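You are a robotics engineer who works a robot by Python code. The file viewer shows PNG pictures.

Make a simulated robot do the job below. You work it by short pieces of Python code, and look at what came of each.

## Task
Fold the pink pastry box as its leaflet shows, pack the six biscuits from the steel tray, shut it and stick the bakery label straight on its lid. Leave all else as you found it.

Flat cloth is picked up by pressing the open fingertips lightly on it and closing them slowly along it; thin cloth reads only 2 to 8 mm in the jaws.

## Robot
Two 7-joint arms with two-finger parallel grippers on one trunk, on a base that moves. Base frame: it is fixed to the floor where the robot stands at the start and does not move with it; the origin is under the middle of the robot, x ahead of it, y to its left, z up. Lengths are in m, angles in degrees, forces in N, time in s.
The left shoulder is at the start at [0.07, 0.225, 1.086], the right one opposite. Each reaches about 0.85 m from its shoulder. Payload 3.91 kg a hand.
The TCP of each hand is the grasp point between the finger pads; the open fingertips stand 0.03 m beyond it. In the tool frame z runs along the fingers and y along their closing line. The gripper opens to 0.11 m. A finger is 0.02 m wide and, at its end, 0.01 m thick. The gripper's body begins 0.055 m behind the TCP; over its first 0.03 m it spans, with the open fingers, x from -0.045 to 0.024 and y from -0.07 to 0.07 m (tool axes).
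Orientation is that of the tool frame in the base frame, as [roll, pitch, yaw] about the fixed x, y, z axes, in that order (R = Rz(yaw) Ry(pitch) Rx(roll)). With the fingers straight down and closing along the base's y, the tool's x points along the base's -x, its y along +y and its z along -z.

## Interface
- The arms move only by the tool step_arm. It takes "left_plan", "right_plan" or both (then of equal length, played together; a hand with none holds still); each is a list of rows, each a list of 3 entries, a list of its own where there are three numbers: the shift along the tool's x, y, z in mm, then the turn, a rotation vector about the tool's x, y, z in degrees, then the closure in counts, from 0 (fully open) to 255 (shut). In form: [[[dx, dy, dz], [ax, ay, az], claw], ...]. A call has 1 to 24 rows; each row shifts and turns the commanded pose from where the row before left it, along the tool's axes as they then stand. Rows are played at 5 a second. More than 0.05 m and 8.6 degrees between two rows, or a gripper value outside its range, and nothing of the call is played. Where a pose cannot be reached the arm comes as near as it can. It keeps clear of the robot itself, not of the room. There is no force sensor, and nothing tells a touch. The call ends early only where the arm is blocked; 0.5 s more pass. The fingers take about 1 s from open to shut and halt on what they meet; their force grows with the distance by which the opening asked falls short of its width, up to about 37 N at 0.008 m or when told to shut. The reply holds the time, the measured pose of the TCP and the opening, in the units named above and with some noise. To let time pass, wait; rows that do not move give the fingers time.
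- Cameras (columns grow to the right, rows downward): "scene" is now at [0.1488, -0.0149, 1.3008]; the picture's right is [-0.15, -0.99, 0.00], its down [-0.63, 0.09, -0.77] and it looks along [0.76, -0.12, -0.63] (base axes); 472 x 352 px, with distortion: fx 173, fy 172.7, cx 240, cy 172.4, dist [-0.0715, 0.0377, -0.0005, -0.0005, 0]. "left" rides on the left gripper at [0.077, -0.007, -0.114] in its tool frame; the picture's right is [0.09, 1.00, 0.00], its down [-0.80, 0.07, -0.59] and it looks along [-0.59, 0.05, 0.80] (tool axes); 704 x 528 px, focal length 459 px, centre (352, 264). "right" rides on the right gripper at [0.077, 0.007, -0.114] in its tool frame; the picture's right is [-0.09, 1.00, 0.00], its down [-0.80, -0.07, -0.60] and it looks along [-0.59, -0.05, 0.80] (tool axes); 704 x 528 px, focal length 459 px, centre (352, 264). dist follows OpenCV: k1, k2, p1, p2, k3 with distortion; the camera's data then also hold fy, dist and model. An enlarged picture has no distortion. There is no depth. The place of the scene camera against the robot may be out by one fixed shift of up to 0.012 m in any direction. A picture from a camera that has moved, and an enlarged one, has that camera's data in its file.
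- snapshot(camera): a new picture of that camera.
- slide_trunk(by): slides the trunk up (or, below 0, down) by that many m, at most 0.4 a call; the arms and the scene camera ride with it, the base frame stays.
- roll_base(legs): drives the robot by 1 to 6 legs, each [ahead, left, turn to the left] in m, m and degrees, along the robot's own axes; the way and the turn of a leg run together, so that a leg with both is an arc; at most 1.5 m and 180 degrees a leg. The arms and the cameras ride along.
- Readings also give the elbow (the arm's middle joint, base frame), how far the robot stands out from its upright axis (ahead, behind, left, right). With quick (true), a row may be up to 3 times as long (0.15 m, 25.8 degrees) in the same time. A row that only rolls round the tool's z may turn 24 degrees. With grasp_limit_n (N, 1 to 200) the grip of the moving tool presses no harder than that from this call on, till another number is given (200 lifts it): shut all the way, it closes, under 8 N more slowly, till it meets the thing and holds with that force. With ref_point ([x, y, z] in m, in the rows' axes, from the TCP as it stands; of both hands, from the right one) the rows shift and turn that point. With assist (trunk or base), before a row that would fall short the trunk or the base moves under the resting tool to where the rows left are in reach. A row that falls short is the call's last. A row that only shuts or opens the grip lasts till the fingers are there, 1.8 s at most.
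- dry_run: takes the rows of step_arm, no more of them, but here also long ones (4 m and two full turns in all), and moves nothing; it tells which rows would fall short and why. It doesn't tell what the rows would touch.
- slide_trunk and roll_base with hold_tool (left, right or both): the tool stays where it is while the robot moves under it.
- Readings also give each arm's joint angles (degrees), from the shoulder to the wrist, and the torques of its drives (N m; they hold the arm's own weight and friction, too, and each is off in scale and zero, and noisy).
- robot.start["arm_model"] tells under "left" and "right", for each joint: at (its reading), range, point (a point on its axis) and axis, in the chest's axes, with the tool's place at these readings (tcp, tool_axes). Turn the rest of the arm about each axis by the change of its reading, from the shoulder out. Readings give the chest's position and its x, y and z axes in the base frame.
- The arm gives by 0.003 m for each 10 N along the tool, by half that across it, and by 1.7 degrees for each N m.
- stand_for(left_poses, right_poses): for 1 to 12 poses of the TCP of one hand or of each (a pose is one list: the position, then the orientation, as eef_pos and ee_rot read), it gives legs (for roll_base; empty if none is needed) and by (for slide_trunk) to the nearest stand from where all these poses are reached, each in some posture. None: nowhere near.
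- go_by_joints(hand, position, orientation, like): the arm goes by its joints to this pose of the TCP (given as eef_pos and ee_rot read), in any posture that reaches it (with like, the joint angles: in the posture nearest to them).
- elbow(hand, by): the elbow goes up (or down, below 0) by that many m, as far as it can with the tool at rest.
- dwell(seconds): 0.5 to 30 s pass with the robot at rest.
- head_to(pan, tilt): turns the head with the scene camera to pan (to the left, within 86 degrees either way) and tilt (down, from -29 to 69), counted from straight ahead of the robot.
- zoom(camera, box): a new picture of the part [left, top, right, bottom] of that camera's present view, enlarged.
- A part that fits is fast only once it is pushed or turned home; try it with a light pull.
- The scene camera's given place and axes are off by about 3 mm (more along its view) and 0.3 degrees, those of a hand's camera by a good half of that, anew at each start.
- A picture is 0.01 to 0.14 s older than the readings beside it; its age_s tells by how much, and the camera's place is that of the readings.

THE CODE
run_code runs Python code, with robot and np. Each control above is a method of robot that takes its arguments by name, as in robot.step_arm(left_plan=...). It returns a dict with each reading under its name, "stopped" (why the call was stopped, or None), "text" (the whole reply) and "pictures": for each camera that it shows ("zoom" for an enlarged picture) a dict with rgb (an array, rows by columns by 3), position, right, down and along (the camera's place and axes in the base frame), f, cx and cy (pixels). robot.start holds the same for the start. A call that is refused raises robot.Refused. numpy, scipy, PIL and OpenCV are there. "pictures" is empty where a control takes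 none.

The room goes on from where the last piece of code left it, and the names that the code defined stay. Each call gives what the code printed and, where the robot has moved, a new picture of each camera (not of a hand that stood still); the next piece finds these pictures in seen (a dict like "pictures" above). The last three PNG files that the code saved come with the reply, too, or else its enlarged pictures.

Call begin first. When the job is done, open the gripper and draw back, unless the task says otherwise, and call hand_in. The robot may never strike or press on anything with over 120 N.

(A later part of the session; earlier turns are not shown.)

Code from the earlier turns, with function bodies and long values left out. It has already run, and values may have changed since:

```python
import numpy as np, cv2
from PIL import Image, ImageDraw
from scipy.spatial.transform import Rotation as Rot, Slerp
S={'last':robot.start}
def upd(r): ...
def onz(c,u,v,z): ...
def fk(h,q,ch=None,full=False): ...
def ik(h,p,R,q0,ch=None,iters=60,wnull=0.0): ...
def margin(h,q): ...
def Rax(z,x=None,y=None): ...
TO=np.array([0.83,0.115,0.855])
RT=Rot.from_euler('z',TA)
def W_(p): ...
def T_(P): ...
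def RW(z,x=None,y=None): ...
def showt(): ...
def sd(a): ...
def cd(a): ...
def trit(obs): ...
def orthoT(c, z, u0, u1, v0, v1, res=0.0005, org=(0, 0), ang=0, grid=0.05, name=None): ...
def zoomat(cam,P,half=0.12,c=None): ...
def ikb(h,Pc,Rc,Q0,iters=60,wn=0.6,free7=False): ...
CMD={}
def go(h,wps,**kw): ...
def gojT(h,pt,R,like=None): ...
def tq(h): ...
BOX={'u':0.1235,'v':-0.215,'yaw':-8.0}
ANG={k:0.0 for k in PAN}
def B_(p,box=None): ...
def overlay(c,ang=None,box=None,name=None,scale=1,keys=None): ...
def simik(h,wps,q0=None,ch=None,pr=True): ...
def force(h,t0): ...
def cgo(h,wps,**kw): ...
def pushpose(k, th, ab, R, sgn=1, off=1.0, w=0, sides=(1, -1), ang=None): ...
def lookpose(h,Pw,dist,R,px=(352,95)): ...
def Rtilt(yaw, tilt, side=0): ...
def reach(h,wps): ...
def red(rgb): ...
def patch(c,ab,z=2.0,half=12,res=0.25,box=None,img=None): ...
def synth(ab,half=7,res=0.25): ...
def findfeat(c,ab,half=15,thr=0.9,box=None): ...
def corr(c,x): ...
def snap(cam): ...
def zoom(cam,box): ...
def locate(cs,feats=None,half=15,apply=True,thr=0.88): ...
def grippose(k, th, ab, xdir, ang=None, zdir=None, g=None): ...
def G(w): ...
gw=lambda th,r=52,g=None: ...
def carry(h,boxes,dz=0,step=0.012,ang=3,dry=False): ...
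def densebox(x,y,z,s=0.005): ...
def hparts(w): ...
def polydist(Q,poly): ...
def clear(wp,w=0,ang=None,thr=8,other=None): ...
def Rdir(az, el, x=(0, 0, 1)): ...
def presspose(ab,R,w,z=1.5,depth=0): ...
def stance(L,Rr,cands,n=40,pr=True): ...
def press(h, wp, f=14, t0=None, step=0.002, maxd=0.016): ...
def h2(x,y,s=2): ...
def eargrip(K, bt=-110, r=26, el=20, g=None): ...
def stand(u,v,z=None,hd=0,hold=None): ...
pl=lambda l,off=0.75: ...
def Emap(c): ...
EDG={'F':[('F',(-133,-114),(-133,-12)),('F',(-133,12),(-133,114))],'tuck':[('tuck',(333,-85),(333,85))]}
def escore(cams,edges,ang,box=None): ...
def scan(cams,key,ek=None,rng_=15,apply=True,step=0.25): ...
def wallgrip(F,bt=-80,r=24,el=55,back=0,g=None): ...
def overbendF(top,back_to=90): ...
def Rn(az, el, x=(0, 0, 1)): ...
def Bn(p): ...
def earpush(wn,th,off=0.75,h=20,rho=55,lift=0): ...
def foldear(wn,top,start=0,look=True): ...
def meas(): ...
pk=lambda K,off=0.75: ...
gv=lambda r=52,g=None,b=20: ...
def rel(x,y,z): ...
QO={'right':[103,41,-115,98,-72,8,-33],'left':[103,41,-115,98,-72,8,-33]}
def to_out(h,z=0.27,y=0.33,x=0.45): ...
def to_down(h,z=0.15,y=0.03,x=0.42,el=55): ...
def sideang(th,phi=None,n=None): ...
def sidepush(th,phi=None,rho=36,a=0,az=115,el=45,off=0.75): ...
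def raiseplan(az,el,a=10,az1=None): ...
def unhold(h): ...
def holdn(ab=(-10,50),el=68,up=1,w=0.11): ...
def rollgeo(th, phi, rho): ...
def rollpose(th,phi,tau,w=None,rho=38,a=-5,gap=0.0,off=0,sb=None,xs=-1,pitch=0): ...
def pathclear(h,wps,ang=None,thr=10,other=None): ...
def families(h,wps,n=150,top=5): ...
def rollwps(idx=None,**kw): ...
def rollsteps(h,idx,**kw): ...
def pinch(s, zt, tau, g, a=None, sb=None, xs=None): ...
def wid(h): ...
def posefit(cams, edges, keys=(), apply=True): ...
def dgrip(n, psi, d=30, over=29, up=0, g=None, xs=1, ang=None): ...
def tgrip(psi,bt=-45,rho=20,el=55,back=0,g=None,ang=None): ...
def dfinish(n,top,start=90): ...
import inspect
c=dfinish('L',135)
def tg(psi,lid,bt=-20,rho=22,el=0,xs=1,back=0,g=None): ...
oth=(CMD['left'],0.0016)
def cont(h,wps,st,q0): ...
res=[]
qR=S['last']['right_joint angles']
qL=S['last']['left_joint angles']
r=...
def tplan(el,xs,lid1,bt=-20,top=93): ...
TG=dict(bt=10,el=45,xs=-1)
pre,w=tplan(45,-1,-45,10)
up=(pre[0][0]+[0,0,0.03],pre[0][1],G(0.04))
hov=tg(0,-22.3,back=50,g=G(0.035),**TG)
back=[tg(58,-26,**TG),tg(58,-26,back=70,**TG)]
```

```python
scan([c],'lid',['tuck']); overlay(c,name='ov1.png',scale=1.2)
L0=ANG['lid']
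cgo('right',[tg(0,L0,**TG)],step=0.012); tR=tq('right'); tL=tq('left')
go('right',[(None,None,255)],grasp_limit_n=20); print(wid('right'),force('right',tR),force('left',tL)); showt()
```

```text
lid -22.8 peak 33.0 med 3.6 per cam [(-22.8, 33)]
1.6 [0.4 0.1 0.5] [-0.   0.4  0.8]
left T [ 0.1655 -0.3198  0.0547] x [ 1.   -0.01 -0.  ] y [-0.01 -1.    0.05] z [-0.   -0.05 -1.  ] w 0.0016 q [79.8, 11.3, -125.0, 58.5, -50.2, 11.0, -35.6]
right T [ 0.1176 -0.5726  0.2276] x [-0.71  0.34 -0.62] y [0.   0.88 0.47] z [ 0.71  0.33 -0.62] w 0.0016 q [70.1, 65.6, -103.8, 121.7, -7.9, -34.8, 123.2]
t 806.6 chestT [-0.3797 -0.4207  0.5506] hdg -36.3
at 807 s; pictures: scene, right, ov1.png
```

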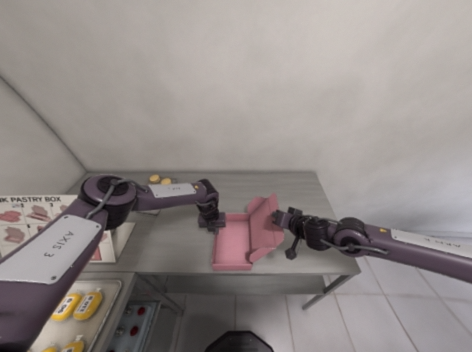

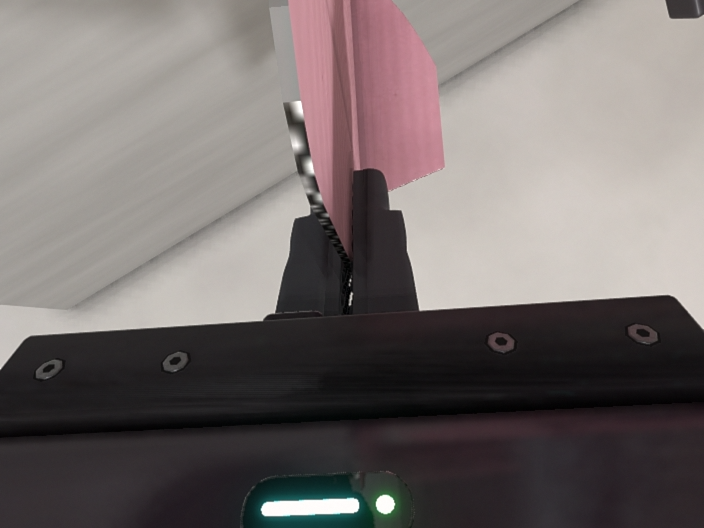

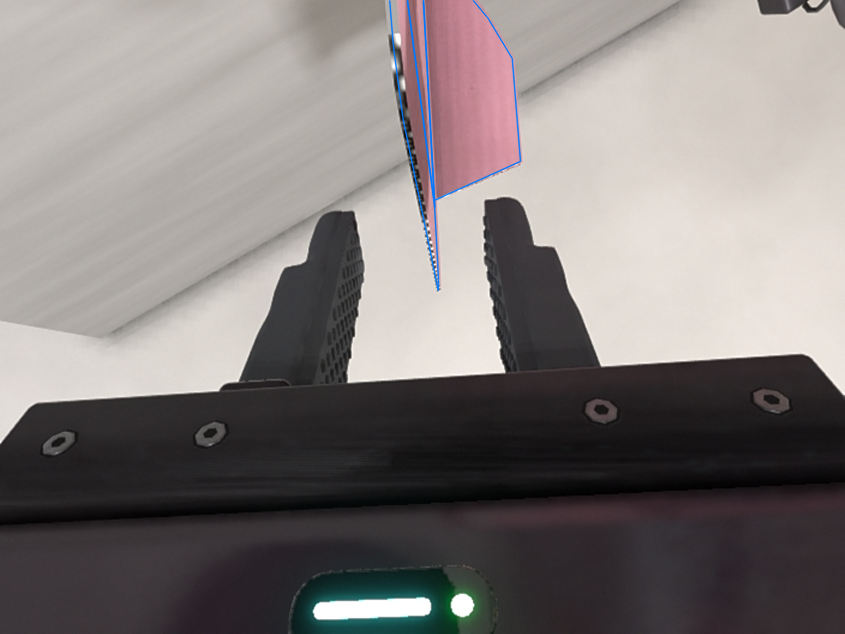

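```python
w=[tg(p,L0+(-45-L0)*p/95,**TG) for p in np.linspace(0,95,9)[1:]]
cgo('right',w[:4],step=0.01,ang=4); print(wid('right'),'R',force('right',tR),'L',force('left',tL))
cgo('right',w[4:],step=0.01,ang=4); upd(robot.dwell(seconds=0.5)); print(wid('right'),'R',force('right',tR),'L',force('left',tL))
A={**ANG,'tuck':95,'lid':-45}
c=snap('right'); overlay(c,A,name='ov1.png',scale=1.2); z=zoomat('scene',B_([60,0,80]),55); overlay(z,A,name='ov2.png',scale=1); showt()
```

```text
1.6 R [-4.4 -1.3  2.1] L [ 0.1 -0.4  0.1]
1.6 R [ 1.7 -3.1 -0.4] L [ 0.3 -0.1  0.8]
left T [ 0.1649 -0.3208  0.055 ] x [ 1.   -0.01 -0.  ] y [-0.01 -1.    0.06] z [-0.   -0.06 -1.  ] w 0.0016 q [80.1, 11.5, -124.8, 59.0, -50.3, 11.0, -35.5]
right T [ 0.1177 -0.564   0.1851] x [-0.71 -0.5  -0.5 ] y [ 0.    0.71 -0.7 ] z [ 0.71 -0.5  -0.5 ] w 0.0016 q [47.9, 32.5, -83.9, 103.5, -31.8, -101.5, 83.2]
t 814.3 chestT [-0.3812 -0.4201  0.5478] hdg -36.3
at 814 s; pictures: scene, right, ov1.png, ov2.png
```

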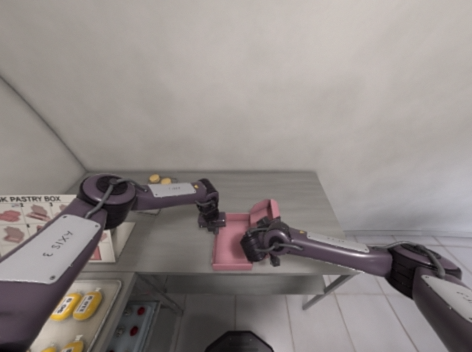

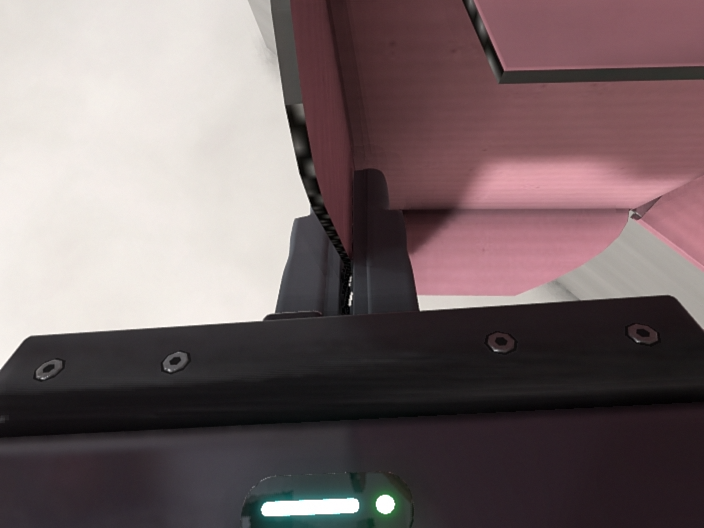

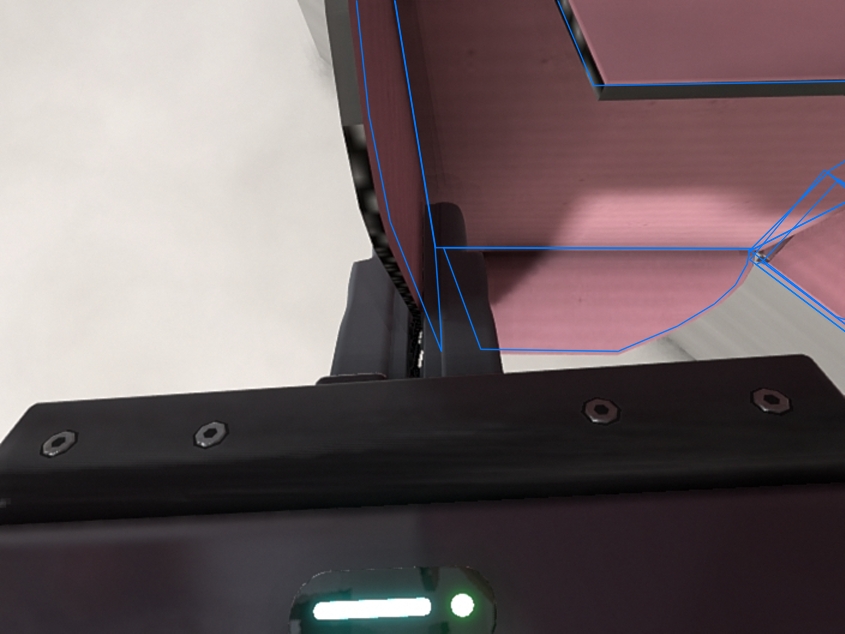

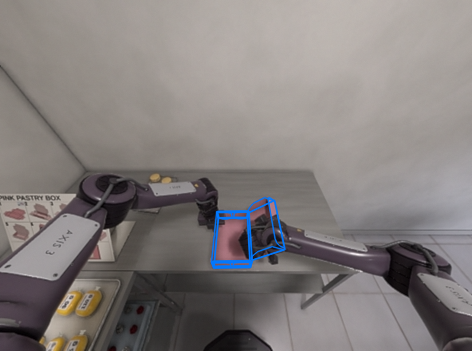

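```python
cgo('right',[tg(78,-36,**TG),tg(61,-27,**TG)],step=0.01,ang=4)
go('right',[(None,None,G(0.03))]); upd(robot.dwell(seconds=0.6))
ANG.update(tuck=61,lid=-27)
c=snap('right'); overlay(c,name='ov1.png',scale=1.2)
cgo('right',[tg(61,-27,back=75,**TG)],step=0.012); upd(robot.dwell(seconds=0.6))
c=snap('right'); scan([c],'lid',['dL','dR'],rng_=12); scan([c],'tuck'); overlay(c,name='ov2.png',scale=1.2); showt()
```

```text
lid -27.2 peak 10.0 med 6.7 per cam [(-27.2, 10)]
tuck 61.8 peak 33.9 med 3.5 per cam [(61.8, 34)]
left T [ 0.165  -0.3204  0.0549] x [ 1.   -0.01  0.  ] y [-0.01 -1.    0.06] z [-0.   -0.06 -1.  ] w 0.0016 q [80.1, 11.4, -124.9, 59.0, -50.3, 11.0, -35.5]
right T [ 0.0649 -0.5137  0.2683] x [-0.71 -0.34 -0.62] y [ 0.    0.88 -0.48] z [ 0.71 -0.34 -0.62] w 0.0303 q [34.6, 31.1, -65.4, 122.5, -25.4, -108.6, 73.2]
t 819.8 chestT [-0.3814 -0.4197  0.5478] hdg -36.3
at 820 s; pictures: scene, right, ov1.png, ov2.png
```

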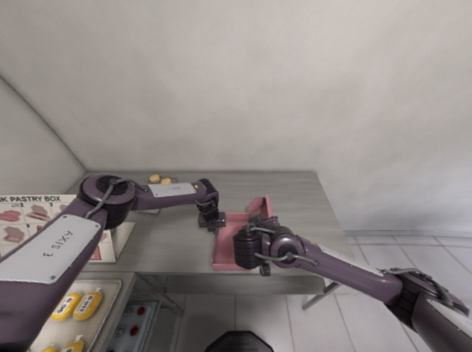

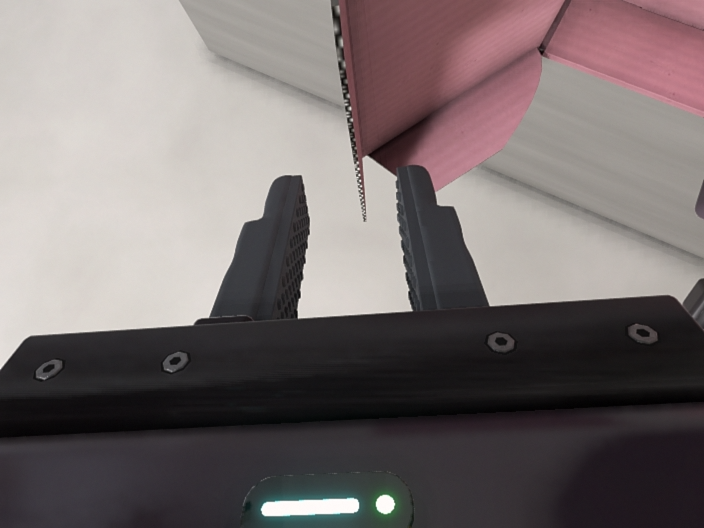

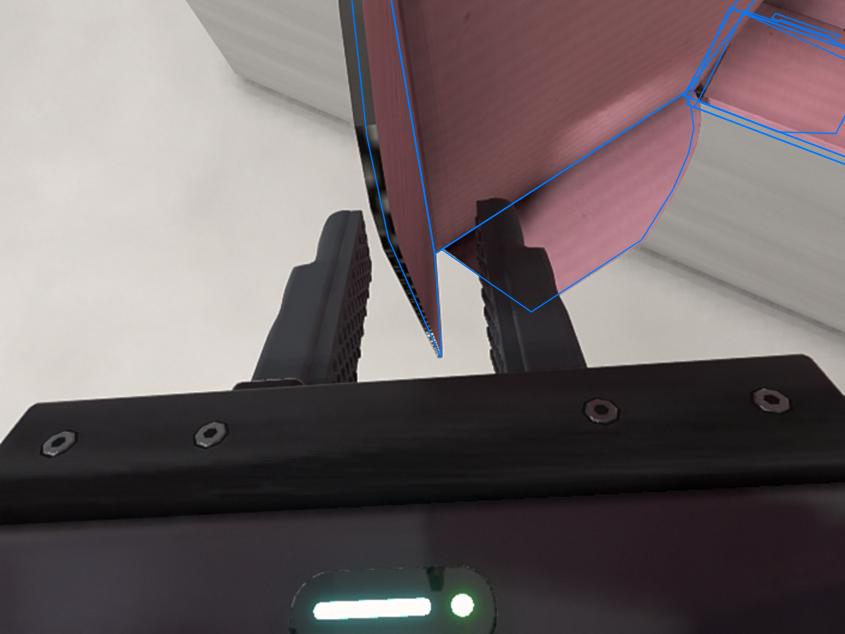

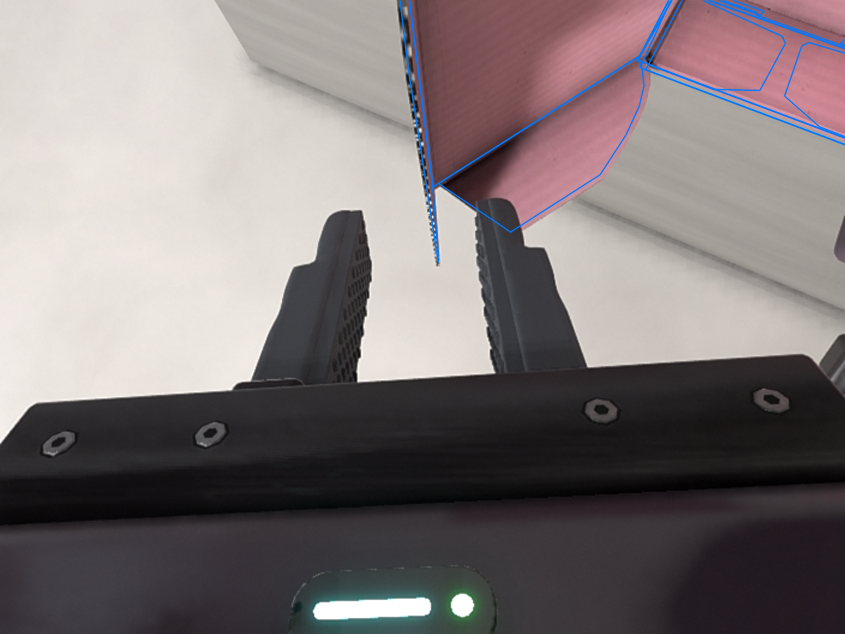

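```python
ANG.update(lid=-27,tuck=61)
p,R=CMD['right']
Rp=RW([0.35,0.15,-1],x=[0,-1,0])
wps=[(p+[0,0,0.07],None,None),(W_([0.10,-0.66,0.36]),R,None),(W_([0.12,-0.72,0.32]),Rp,None)]
print(pathclear('right',wps,thr=25,other=oth)); print(go('right',wps,dry=True)['text'])
cgo('right',wps); showt()
r=S['last']; print({k:r[k] for k in r if 'stand' in k or 'elbow' in k})
print(T_(r['left_elbow']) if 'left_elbow' in r else [k for k in r])
z=zoomat('scene',B_([30,0,60]),0.22)
```

```text
{'hands': 123.0}
right hand would fall short: row 23 (row 23: joint 6 at its end (1 is at the shoulder); short by 0.003 m and 3.0 degrees; another posture of the arm reaches the last pose; with assist the robot looks for a place from which the rows are in reach)
right hand would fall short: row 23 (row 23: joint 6 at its end (1 is at the shoulder); short by 0.003 m and 3.0 degrees; another posture of the arm reaches the last pose; with assist the robot looks for a place from which the rows are in reach)
Traceback (most recent call last):
  File "code125", line 6, in <module>
    cgo('right',wps); showt()
    ~~~^^^^^^^^^^^^^
  File "code30", line 8, in cgo
    def cgo(h,wps,**kw): return cpath(**{'L' if h=='left' else 'R':wps},**kw)
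                                ~~~~~^^^^^^^^^^^^^^^^^^^^^^^^^^^^^^^^^^^^^^^^
  File "code30", line 7, in cpath
    chk(L,R); return path(L,R,**kw)
    ~~~^^^^^
  File "code30", line 5, in chk
    if 'every row is in reach' not in t: print(t); raise Short()
                                                   ^^^^^^^^^^^^^
Short
at 820 s; pictures: scene
```

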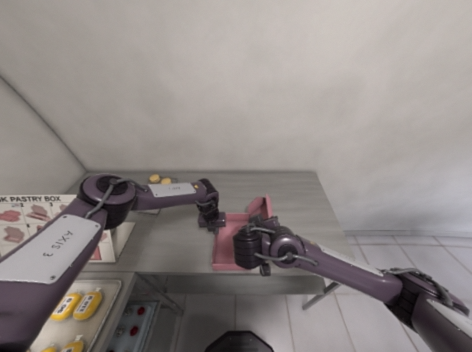

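```python
Rm_=RW([0.55,0,-0.83],x=[-0.6,-0.3,-0.4])
wps=[(p+[0,0,0.04],None,None),(W_([0.10,-0.56,0.34]),Rm_,None),(W_([0.12,-0.74,0.32]),Rp,None)]
print(pathclear('right',wps,thr=25,other=oth)); print(go('right',wps,dry=True)['text'])
cgo('right',wps); showt()
r=S['last']; print({k:r[k] for k in r if 'stand' in k or 'elbow' in k})
z=zoomat('scene',B_([30,0,60]),0.22)
```

```text
{'hands': 123.0}
right hand would fall short: row 6, 7, 8, 9, 10, 11, 12, 13, 14, 15, 16, 17, 18, 19 (row 6: the arm would meet the robot's body; short by 0.01 m and 4.0 degrees; another posture of the arm reaches the last pose; with assist the robot looks for a place from which the rows are in reach)
right hand would fall short: row 6, 7, 8, 9, 10, 11, 12, 13, 14, 15, 16, 17, 18, 19 (row 6: the arm would meet the robot's body; short by 0.01 m and 4.0 degrees; another posture of the arm reaches the last pose; with assist the robot looks for a place from which the rows are in reach)
Traceback (most recent call last):
  File "code126", line 4, in <module>
    cgo('right',wps); showt()
    ~~~^^^^^^^^^^^^^
  File "code30", line 8, in cgo
    def cgo(h,wps,**kw): return cpath(**{'L' if h=='left' else 'R':wps},**kw)
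                                ~~~~~^^^^^^^^^^^^^^^^^^^^^^^^^^^^^^^^^^^^^^^^
  File "code30", line 7, in cpath
    chk(L,R); return path(L,R,**kw)
    ~~~^^^^^
  File "code30", line 5, in chk
    if 'every row is in reach' not in t: print(t); raise Short()
                                                   ^^^^^^^^^^^^^
Short
at 820 s; pictures: scene
```

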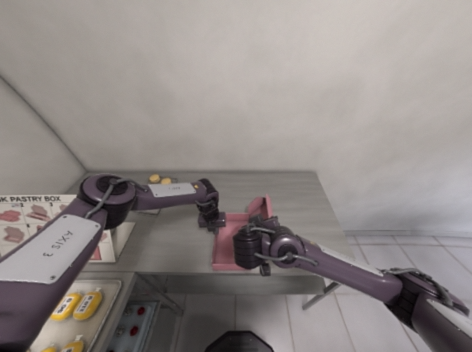

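```python
print([k for k in S['last']])
R0=tg(0,-22.3,**TG)[1]; R1=tg(30,-27,**TG)[1]
cands={
 'a':[(W_([0.09,-0.52,0.30]),None,None),(W_([0.12,-0.60,0.315]),R1,None),(W_([0.13,-0.68,0.31]),R0,None),(W_([0.16,-0.74,0.30]),Rp,None)],
 'b':[(W_([0.10,-0.52,0.30]),None,None),(W_([0.15,-0.62,0.31]),R1,None),(W_([0.18,-0.74,0.29]),Rp,None)],
 'c':[(W_([0.09,-0.52,0.30]),None,None),(W_([0.12,-0.60,0.315]),R1,None),(W_([0.13,-0.68,0.31]),R0,None)]}
for k,wps in cands.items(): print(k,pathclear('right',wps,thr=25,other=oth),go('right',wps,dry=True)['text'][:260])
```

```text
['stopped', 'text', 't', 'left_eef_pos', 'left_ee_rot', 'left_gripper_width', 'left_joint angles', 'left_joint torques', 'left_elbow', 'right_eef_pos', 'right_ee_rot', 'right_gripper_width', 'right_joint angles', 'right_joint torques', 'right_elbow', 'trunk travel left (down, up)', 'robot x, y, heading', 'stands out', 'chest position', 'chest axes', 'head pan, tilt', 'pictures', 'arm_model', 'left hand out of reach, approached as far as the arm can', "left joints allow a turn about the tool's z of", 'right hand out of reach, approached as far as the arm can', "right joints allow a turn about the tool's z of"]
a {'f+:tuck': 24.6, 'hands': 114.0} right hand would fall short: row 3, 4 (row 3: the arm would meet the robot's body; short by 0.063 m and 20.0 degrees; another posture of the arm reaches the last pose; with assist the robot looks for a place from which the rows are in reach)
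b {'f+:tuck': 23.3, 'hands': 108.0} every row is in reach
c {'f+:tuck': 24.6, 'hands': 114.0} right hand would fall short: row 10, 11, 12, 13 (row 10: the arm would meet the robot's body; short by 0.015 m and 5.0 degrees; another posture of the arm reaches the last pose; with assist the robot looks for a place from which the rows are in reach)
at 820 s; pictures: scene
```

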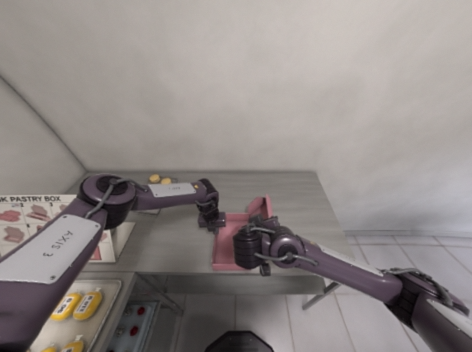

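```python
cgo('right',cands['b']); showt()
r=S['last']; print(r['stands out'],r['trunk travel left (down, up)'],T_(r['left_elbow']),T_(r['right_elbow']))
z=zoomat('scene',B_([30,0,60]),0.2)
```

```text
left T [ 0.165  -0.3204  0.0549] x [ 1.   -0.01 -0.  ] y [-0.01 -1.    0.05] z [-0.   -0.05 -1.  ] w 0.0016 q [79.9, 11.4, -124.9, 58.9, -50.2, 10.9, -35.5]
right T [ 0.1792 -0.7408  0.2892] x [ 0.05 -0.99 -0.13] y [-0.94  0.   -0.34] z [ 0.33  0.14 -0.93] w 0.0303 q [25.6, -2.5, 17.4, 100.7, 12.5, -108.5, -119.5]
t 826.3 chestT [-0.3798 -0.4217  0.5503] hdg -36.3
[0.653, 0.265, 0.349, 0.436] [-0.905, 0.035] [-0.0202 -0.1573  0.4848] [-0.1702 -0.64    0.2895]
at 826 s; pictures: scene, right, 968_zoom.png
```

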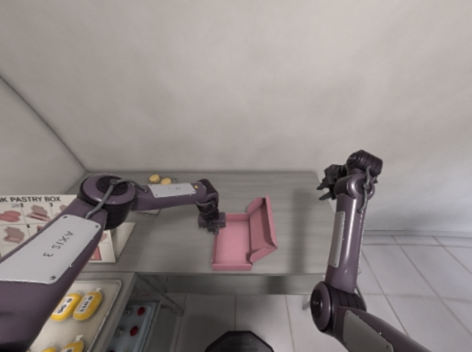

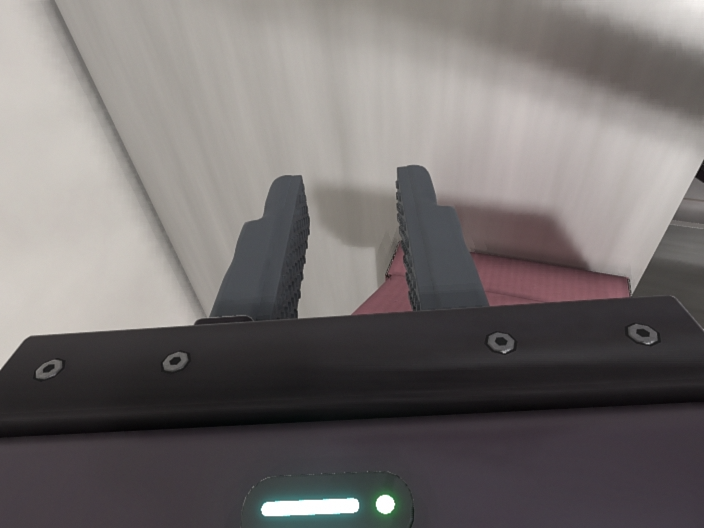

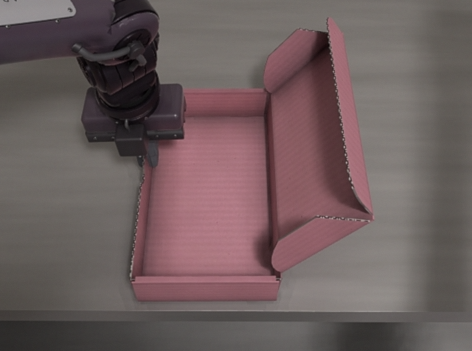

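```python
Rpk=RW([0.85,0.0,-0.5],x=[0.3,-0.5,0.6])
wps=[(W_([0.12,-0.72,0.40]),RW([0.7,0.05,-0.7],x=[0.2,-1,0.2]),None),(W_([0.08,-0.70,0.50]),RW([0.95,0,-0.3],x=[0.3,0,0.95]),None)]
print(go('right',wps,dry=True)['text'][:300])
cgo('right',wps); showt()
r=S['last']; print(T_(r['left_elbow']),T_(r['right_elbow']))
tL=tq('left')
stand(-0.32,-0.36,z=0.48,hold='left'); showt(); r=S['last']; print(T_(r['left_elbow']),T_(r['right_elbow']))
print(carry('left',[dict(u=0.22,v=-0.28,yaw=-90)],dz=1.0,dry=True))
```

```text
right hand would fall short: row 15, 16, 17, 18, 19, 20 (row 15: joint 4, 7 at its end (1 is at the shoulder); short by 0.004 m and 3.0 degrees; the last pose is in reach with the trunk moved by -0.1 m; with assist the robot looks for a place from which the rows are in reach)
right hand would fall short: row 15, 16, 17, 18, 19, 20 (row 15: joint 4, 7 at its end (1 is at the shoulder); short by 0.004 m and 3.0 degrees; the last pose is in reach with the trunk moved by -0.1 m; with assist the robot looks for a place from which the rows are in reach)
Traceback (most recent call last):
  File "code129", line 4, in <module>
    cgo('right',wps); showt()
    ~~~^^^^^^^^^^^^^
  File "code30", line 8, in cgo
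    def cgo(h,wps,**kw): return cpath(**{'L' if h=='left' else 'R':wps},**kw)
                                ~~~~~^^^^^^^^^^^^^^^^^^^^^^^^^^^^^^^^^^^^^^^^
  File "code30", line 7, in cpath
    chk(L,R); return path(L,R,**kw)
    ~~~^^^^^
  File "code30", line 5, in chk
    if 'every row is in reach' not in t: print(t); raise Short()
                                                   ^^^^^^^^^^^^^
Short
at 826 s; pictures: scene
```

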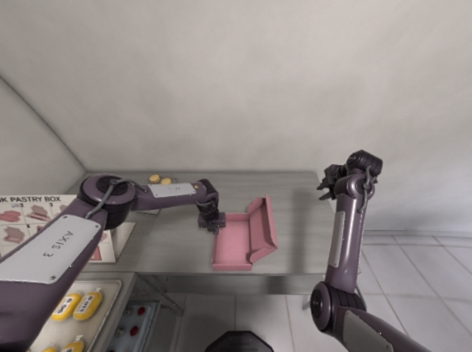

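```python
wps=[(W_([0.19,-0.73,0.40]),RW([0.7,0.05,-0.7],x=[0,-1,0]),None),(W_([0.17,-0.72,0.52]),RW([0.95,0,-0.3],x=[0,-1,0]),None)]
cgo('right',wps); showt()
r=S['last']; print(T_(r['left_elbow']),T_(r['right_elbow']))
tL=tq('left')
stand(-0.32,-0.36,z=0.48,hold='left'); showt(); r=S['last']; print(T_(r['left_elbow']),T_(r['right_elbow']))
print(carry('left',[dict(u=0.22,v=-0.28,yaw=-90)],dz=1.0,dry=True))
```

```text
right hand would fall short: row 10 (row 10: the arm would meet the robot's body; short by 0.012 m and 3.0 degrees; another posture of the arm reaches the last pose; with assist the robot looks for a place from which the rows are in reach)
Traceback (most recent call last):
  File "code130", line 2, in <module>
    cgo('right',wps); showt()
    ~~~^^^^^^^^^^^^^
  File "code30", line 8, in cgo
    def cgo(h,wps,**kw): return cpath(**{'L' if h=='left' else 'R':wps},**kw)
                                ~~~~~^^^^^^^^^^^^^^^^^^^^^^^^^^^^^^^^^^^^^^^^
  File "code30", line 7, in cpath
    chk(L,R); return path(L,R,**kw)
    ~~~^^^^^
  File "code30", line 5, in chk
    if 'every row is in reach' not in t: print(t); raise Short()
                                                   ^^^^^^^^^^^^^
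Short
at 826 s; pictures: scene
```

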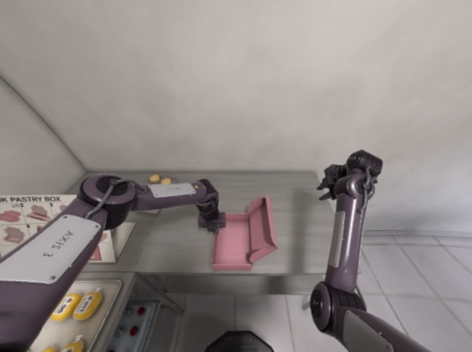

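```python
r=upd(robot.elbow(hand='right',by=0.28)); print(r['text'][:200]); showt(); print(T_(r['right_elbow']))
```

```text
t: 827.7
left_eef_pos: [0.7764, -0.2414, 0.9148]
left_ee_rot: [176.8, 0.2, -36.2]
left_gripper_width: 0.0016
left_joint angles: [80.0, 11.4, -124.9, 59.0, -50.3, 10.9, -35.5]
left_joint torques: [18.3
left T [ 0.165  -0.3204  0.0548] x [ 1.   -0.01 -0.  ] y [-0.01 -1.    0.06] z [-0.   -0.06 -1.  ] w 0.0016 q [80.0, 11.4, -124.9, 59.0, -50.3, 10.9, -35.5]
right T [ 0.1797 -0.7405  0.2902] x [ 0.04 -0.99 -0.14] y [-0.94  0.   -0.33] z [ 0.33  0.14 -0.93] w 0.0303 q [33.5, -14.1, 38.1, 98.8, -38.1, -110.6, -88.6]
t 827.7 chestT [-0.3794 -0.4213  0.5501] hdg -36.3
[-0.1427 -0.5868  0.3109]
at 828 s; pictures: scene
```

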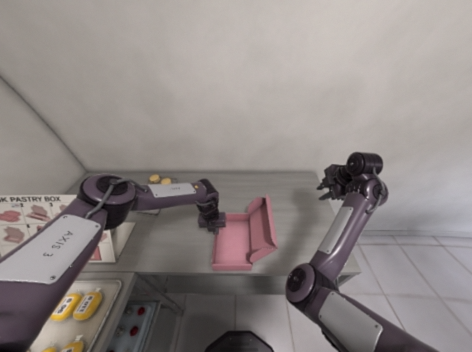

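```python
print(QO)
wps=[(W_([0.17,-0.84,0.34]),RW([0.55,-0.1,-0.83],x=[0,-1,0]),None)]
print(go('right',wps,dry=True)['text'][:300])
Rt=RW([0.45,0.1,-0.88],x=[0.3,-1,0]); pt=[0.16,-0.82,0.38]
q,e=ik('right',W_(pt),Rt,[85,35,-105,95,-40,-10,30],wnull=0.5); print(q.round(0),e,margin('right',q),T_(fk('right',q,None,True)[2][3]).round(2))
```

```text
{'right': [103, 41, -115, 98, -72, 8, -33], 'left': [103, 41, -115, 98, -72, 8, -33]}
every row is in reach
[101.  76. -91.  98. -72.  -0.   6.] 1.0342654883046619e-07 12.017967257263379 [-0.23 -0.93  0.57]
at 828 s; pictures: scene
```

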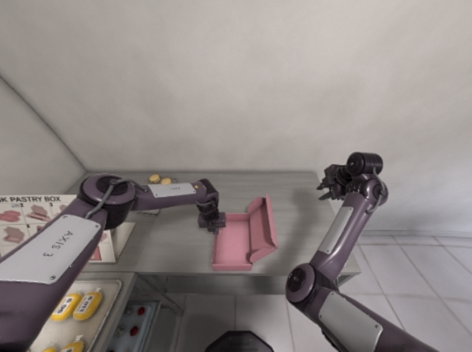

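```python
cgo('right',wps); gojT('right',pt,Rt,q); showt()
r=S['last']; print(T_(r['left_elbow']),T_(r['right_elbow']))
stand(-0.32,-0.36,z=0.48,hold='left'); showt(); r=S['last']; print(T_(r['left_elbow']),T_(r['right_elbow']))
print(carry('left',[dict(u=0.22,v=-0.28,yaw=-90)],dz=1.0,dry=True))
```

```text
left T [ 0.1652 -0.3212  0.0547] x [ 1. -0. -0.] y [-0.   -1.    0.05] z [-0.   -0.05 -1.  ] w 0.0016 q [79.1, 11.1, -124.8, 57.8, -49.9, 10.8, -36.0]
right T [ 0.1618 -0.8212  0.3818] x [ 0.27 -0.96  0.03] y [-0.85 -0.25 -0.46] z [ 0.45  0.1  -0.89] w 0.0303 q [93.9, 76.2, -82.7, 98.5, -73.3, -2.0, 5.4]
t 833.7 chestT [-0.3792 -0.4225  0.554 ] hdg -36.3
[-0.0216 -0.1569  0.4899] [-0.2296 -0.9296  0.5637]
left T [ 0.1649 -0.3217  0.0542] x [ 1. -0.  0.] y [-0.   -1.    0.05] z [ 0.   -0.05 -1.  ] w 0.0016 q [86.4, 14.6, -117.0, 81.3, -58.8, 1.4, -21.8]
right T [ 0.2232 -0.7596  0.3063] x [ 0.27 -0.96  0.03] y [-0.85 -0.25 -0.46] z [ 0.45  0.1  -0.89] w 0.0303 q [93.2, 76.3, -82.2, 98.6, -73.2, -2.2, 5.3]
t 839.5 chestT [-0.3165 -0.3616  0.4811] hdg -36.4
[ 0.0454 -0.0773  0.455 ] [-0.1681 -0.8726  0.4917]
every row is in reach
at 840 s; pictures: scene, right
```

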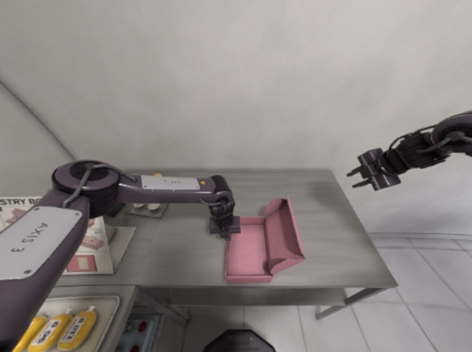

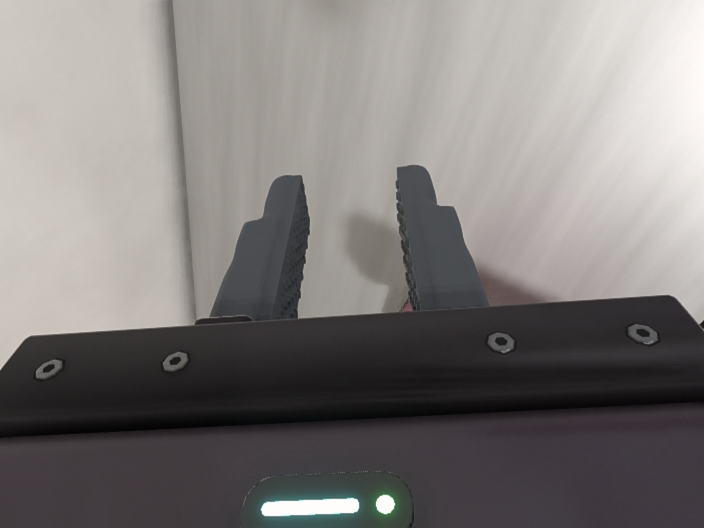

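```python
BOX.update(u=0.129,v=-0.4015)
carry('left',[dict(u=0.22,v=-0.28,yaw=-90)],dz=0.6)
go('left',[(None,None,G(0.03))]); p,R=CMD['left']
cgo('left',[(p+[0,0,0.07],None,None),(p+[0,0,0.15],None,G(0.08))],step=0.02); showt()
c=snap('left'); overlay(c,name='ov1.png',scale=1.2)
print(EDG.keys()); print(EDG['F'])
```

```text
left T [ 0.2567 -0.199   0.2042] x [ 1.   -0.01  0.01] y [-0.01 -1.    0.05] z [ 0.01 -0.05 -1.  ] w 0.0802 q [104.0, 26.7, -117.0, 76.1, -70.1, 18.5, -39.7]
right T [ 0.2235 -0.7596  0.3061] x [ 0.27 -0.96  0.03] y [-0.85 -0.25 -0.46] z [ 0.45  0.1  -0.89] w 0.0303 q [92.9, 76.5, -82.4, 98.6, -72.8, -2.2, 5.1]
t 845.7 chestT [-0.3164 -0.3596  0.4841] hdg -36.4
dict_keys(['F', 'tuck', 'eFL', 'eKL', 'dL', 'eFR', 'eKR', 'dR', 'Fn'])
[('F', (-133, -114), (-133, -12)), ('F', (-133, 12), (-133, 114))]
at 846 s; pictures: scene, left, ov1.png
```

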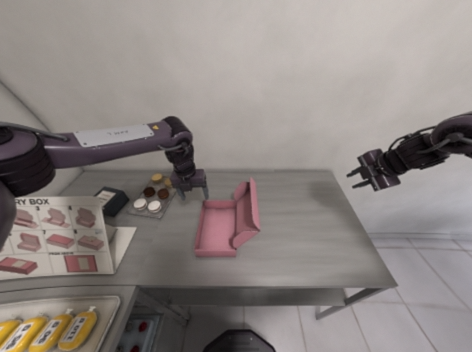

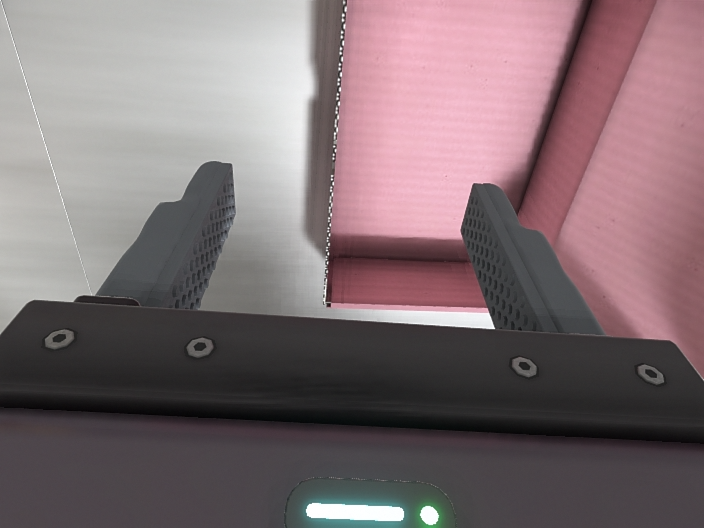

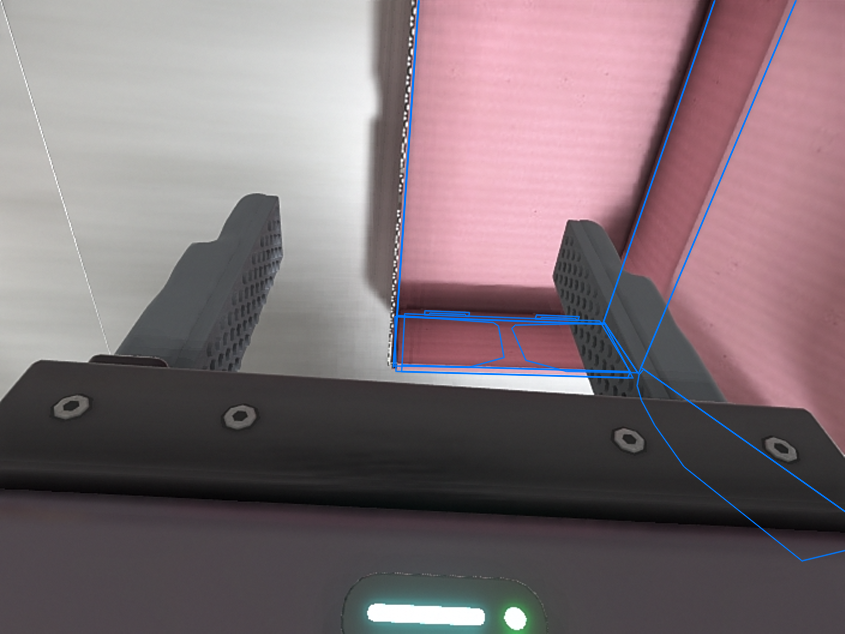

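```python
zt=zoomat('scene',W_([0.41,0.07,0.02]),0.13)
zl=zoomat('scene',W_([0.38,0.28,0.06]),0.12)
```

```text
at 846 s; pictures: 997_zoom.png, 999_zoom.png
```

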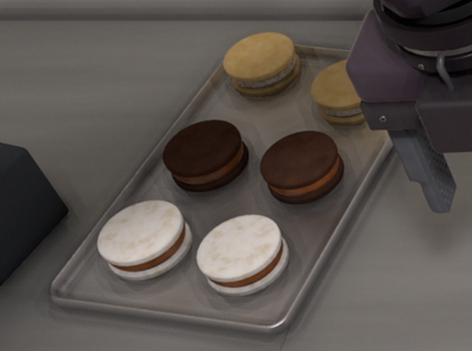

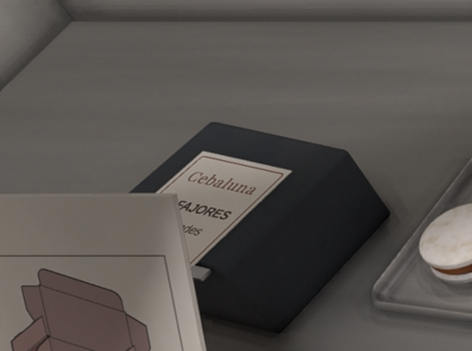

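```python
stand(-0.295,-0.305,z=0.44); showt()
def Rf(tilt,az=0,roll=0):
    # fingers lean forward by tilt toward table heading az; camera on top; closing line level
    return RT*Rot.from_euler('z',az,degrees=True)*Rax([sd(tilt),0,-cd(tilt)],x=[cd(tilt),0,sd(tilt)])*Rot.from_euler('z',roll,degrees=True)
wps=[(W_([0.30,-0.06,0.19]),Rf(20,5),G(0.11)),(W_([0.35,0.05,0.19]),Rf(42,10),None)]
simik('left',wps)
cgo('left',wps); upd(robot.dwell(seconds=0.5)); c1=snap('left'); showt(); print(T_(S['last']['left_elbow']))
```

```text
left T [ 0.2856 -0.1442  0.1589] x [ 1. -0. -0.] y [-0.   -1.    0.06] z [-0.   -0.06 -1.  ] w 0.0802 q [103.8, 26.6, -117.2, 75.7, -69.8, 18.9, -39.9]
right T [ 0.2537 -0.706   0.2617] x [ 0.27 -0.96  0.03] y [-0.85 -0.25 -0.46] z [ 0.45  0.1  -0.89] w 0.0303 q [93.2, 76.4, -83.0, 98.7, -72.3, -2.3, 5.3]
t 850.0 chestT [-0.2875 -0.3071  0.442 ] hdg -36.3
left [ 0.3  -0.06  0.19] [ 100.   47. -105.   92.  -70.   -9.  -41.] err 0.0000 mg 14 elb [-0.    0.12  0.48]
left [0.35 0.05 0.19] [ 80.  64. -86.  93. -49. -29. -62.] err 0.0000 mg 35 elb [-0.07  0.18  0.42]
left T [0.3509 0.051  0.1894] x [0.74 0.13 0.67] y [ 0.17 -0.99 -0.  ] z [ 0.66  0.11 -0.75] w 0.1102 q [109.2, 60.1, -124.4, 95.0, -40.6, -20.9, -49.8]
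right T [ 0.2533 -0.7061  0.2621] x [ 0.27 -0.96  0.03] y [-0.85 -0.25 -0.46] z [ 0.45  0.1  -0.89] w 0.0303 q [93.4, 76.3, -82.9, 98.5, -72.6, -2.2, 5.3]
t 852.8 chestT [-0.2878 -0.3061  0.4401] hdg -36.3
[-0.0589  0.1654  0.4865]
at 853 s; pictures: scene, right, left
```

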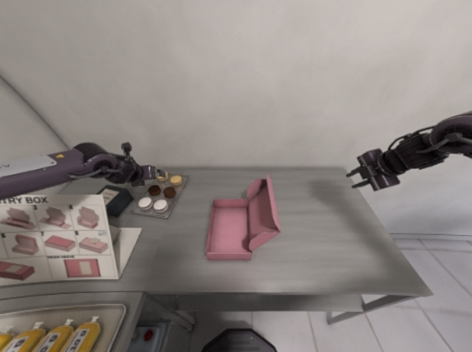

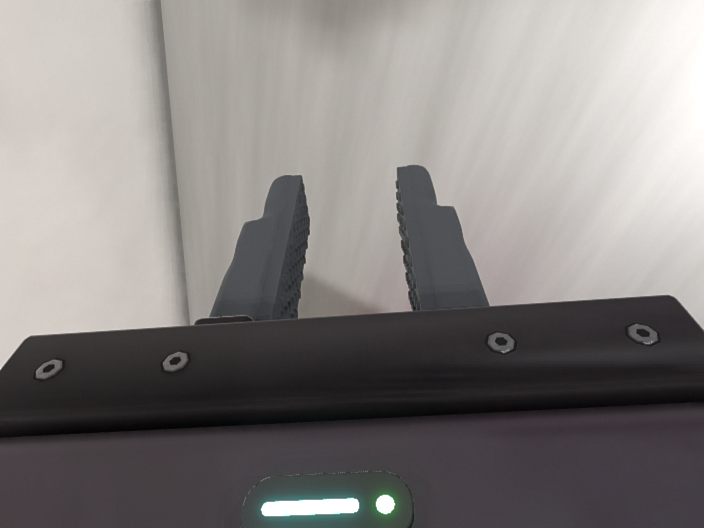

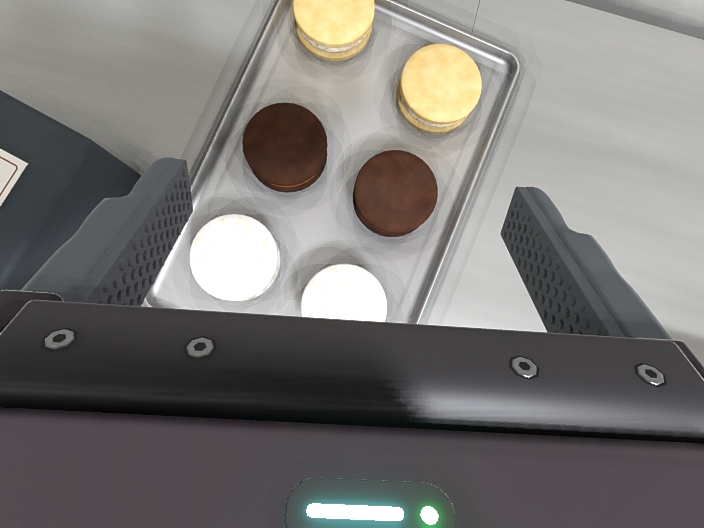

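```python
cgo('left',[(W_([0.27,0.03,0.19]),Rf(48,0),None)]); upd(robot.dwell(seconds=0.6)); c2=snap('left')
cgo('left',[(W_([0.42,0.0,0.19]),Rf(50,12),None)]); upd(robot.dwell(seconds=0.6)); c3=snap('left')
ims=[orthoT(c,0.028,0.24,0.60,-0.06,0.20,res=0.0006) for c in (c1,c2,c3)]
Image.fromarray(np.hstack(ims)).save('o1.png'); Image.fromarray(np.hstack([c2['rgb'],c3['rgb']])).save('o2.png')
```

```text
at 857 s; pictures: scene, left, o1.png, o2.png
```

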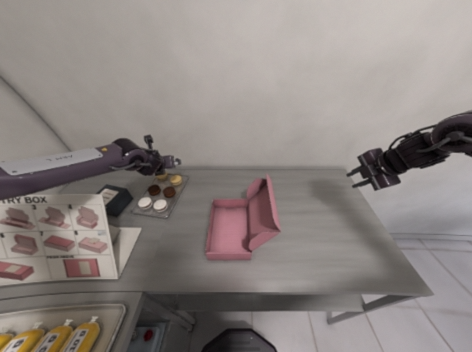

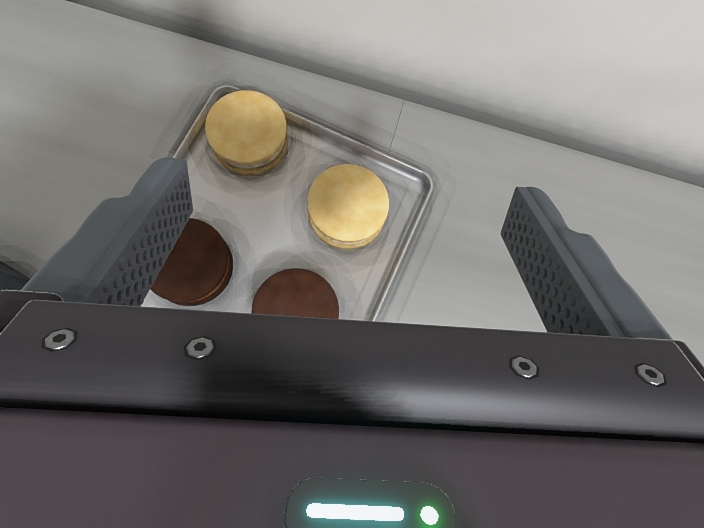

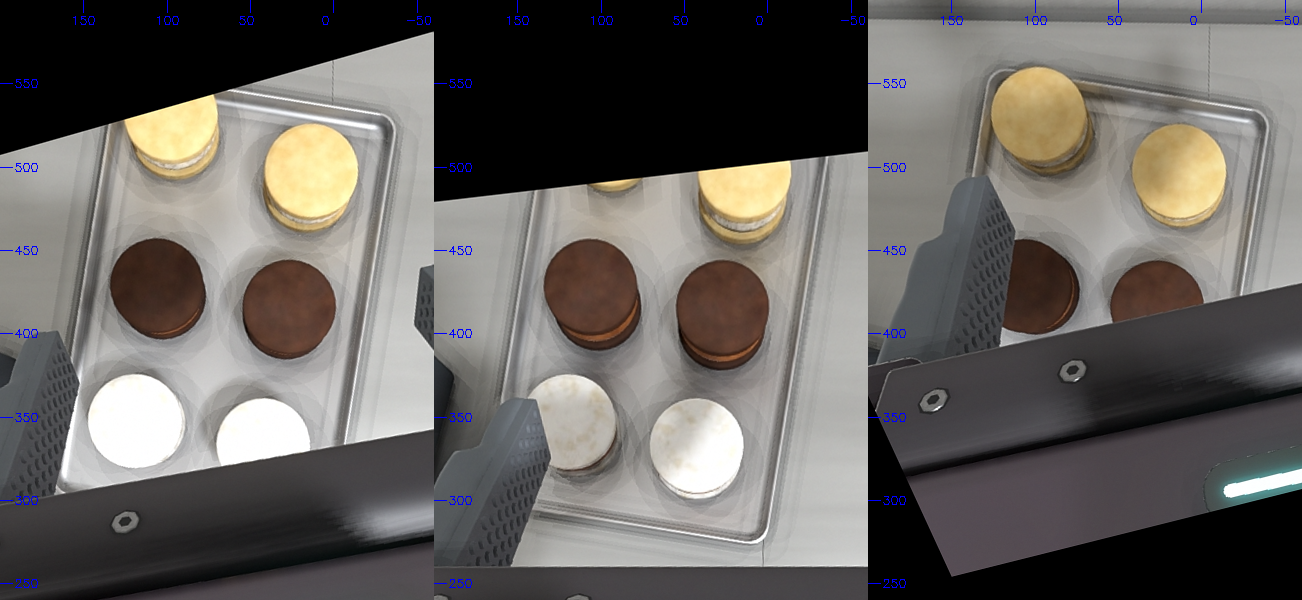

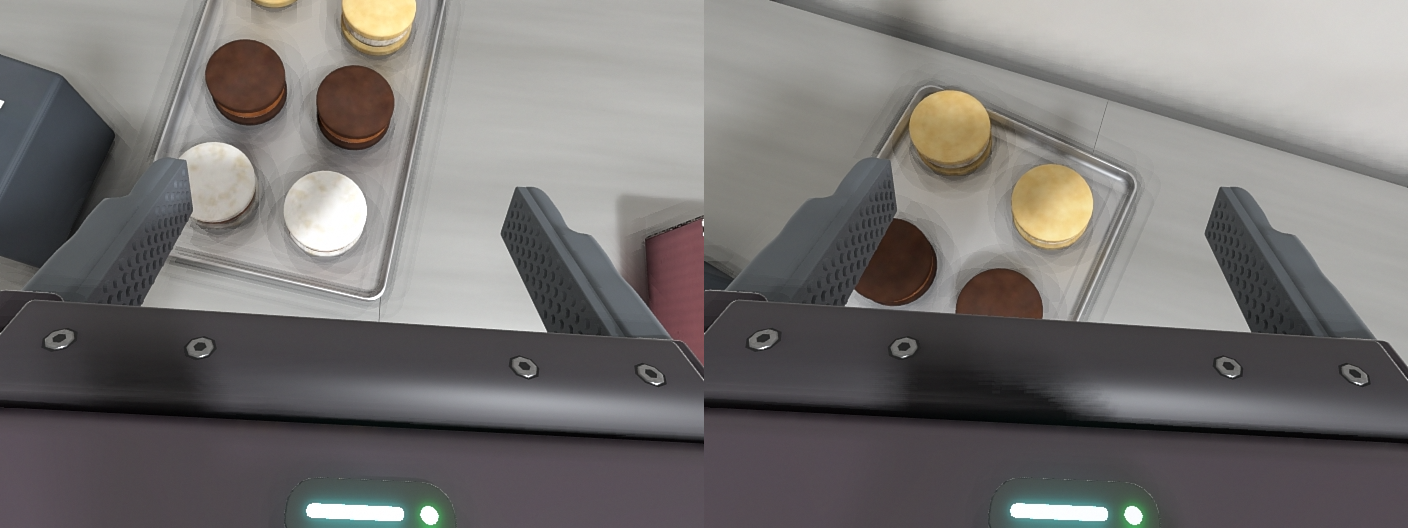

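```python
BIS={'WR':(0.333,0.0422),'WL':(0.3477,0.119),'CR':(0.4164,0.0266),'CL':(0.429,0.106),'YR':(0.4974,0.0131),'YL':(0.531,0.0974)}
print('far-right rim corner',trit([(c1,517,60),(c3,433,178)]))
print('disp foot',T_(onz(c2,115,135,TO[2])), T_(onz(c1,142,176,TO[2])))
print('disp top corner',trit([(c2,62,75),(zl,345,150)]), 'foot',trit([(c2,115,135),(zl,389,213)]))
print('disp other', [T_(onz(zl,*p,TO[2])).round(3) for p in ((389,213),(283,333))])
for z in (0.008,0.014):
    ims=[orthoT(c,z,0.26,0.60,-0.06,0.20,res=0.0006) for c in (c1,c2,c3)]
    Image.fromarray(np.hstack(ims)).save('o%d.png'%(z*1000))
P=fk('left',S['last']['left_joint angles'],None,True)[2]; print([T_(x).round(3) for x in P])
```

```text
far-right rim corner (array([ 0.5453, -0.0427,  0.0012]), [0.0001, 0.0001])
disp foot [0.3873 0.2021 0.    ] [0.3893 0.2024 0.    ]
disp top corner (array([0.384 , 0.1957, 0.0806]), [0.0008, 0.0008]) foot (array([0.3835, 0.1962, 0.0098]), [0.0012, 0.0012])
disp other [array([0.392, 0.203, 0.   ]), array([0.288, 0.228, 0.   ])]
[array([-0.22 , -0.151,  0.437]), array([-0.219, -0.081,  0.437]), array([-0.158, -0.016,  0.448]), array([-0.001,  0.124,  0.467]), array([ 0.234, -0.01 ,  0.375]), array([ 0.274, -0.028,  0.314]), array([ 0.316, -0.02 ,  0.279])]
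at 857 s; pictures: o8.png, o14.png
```

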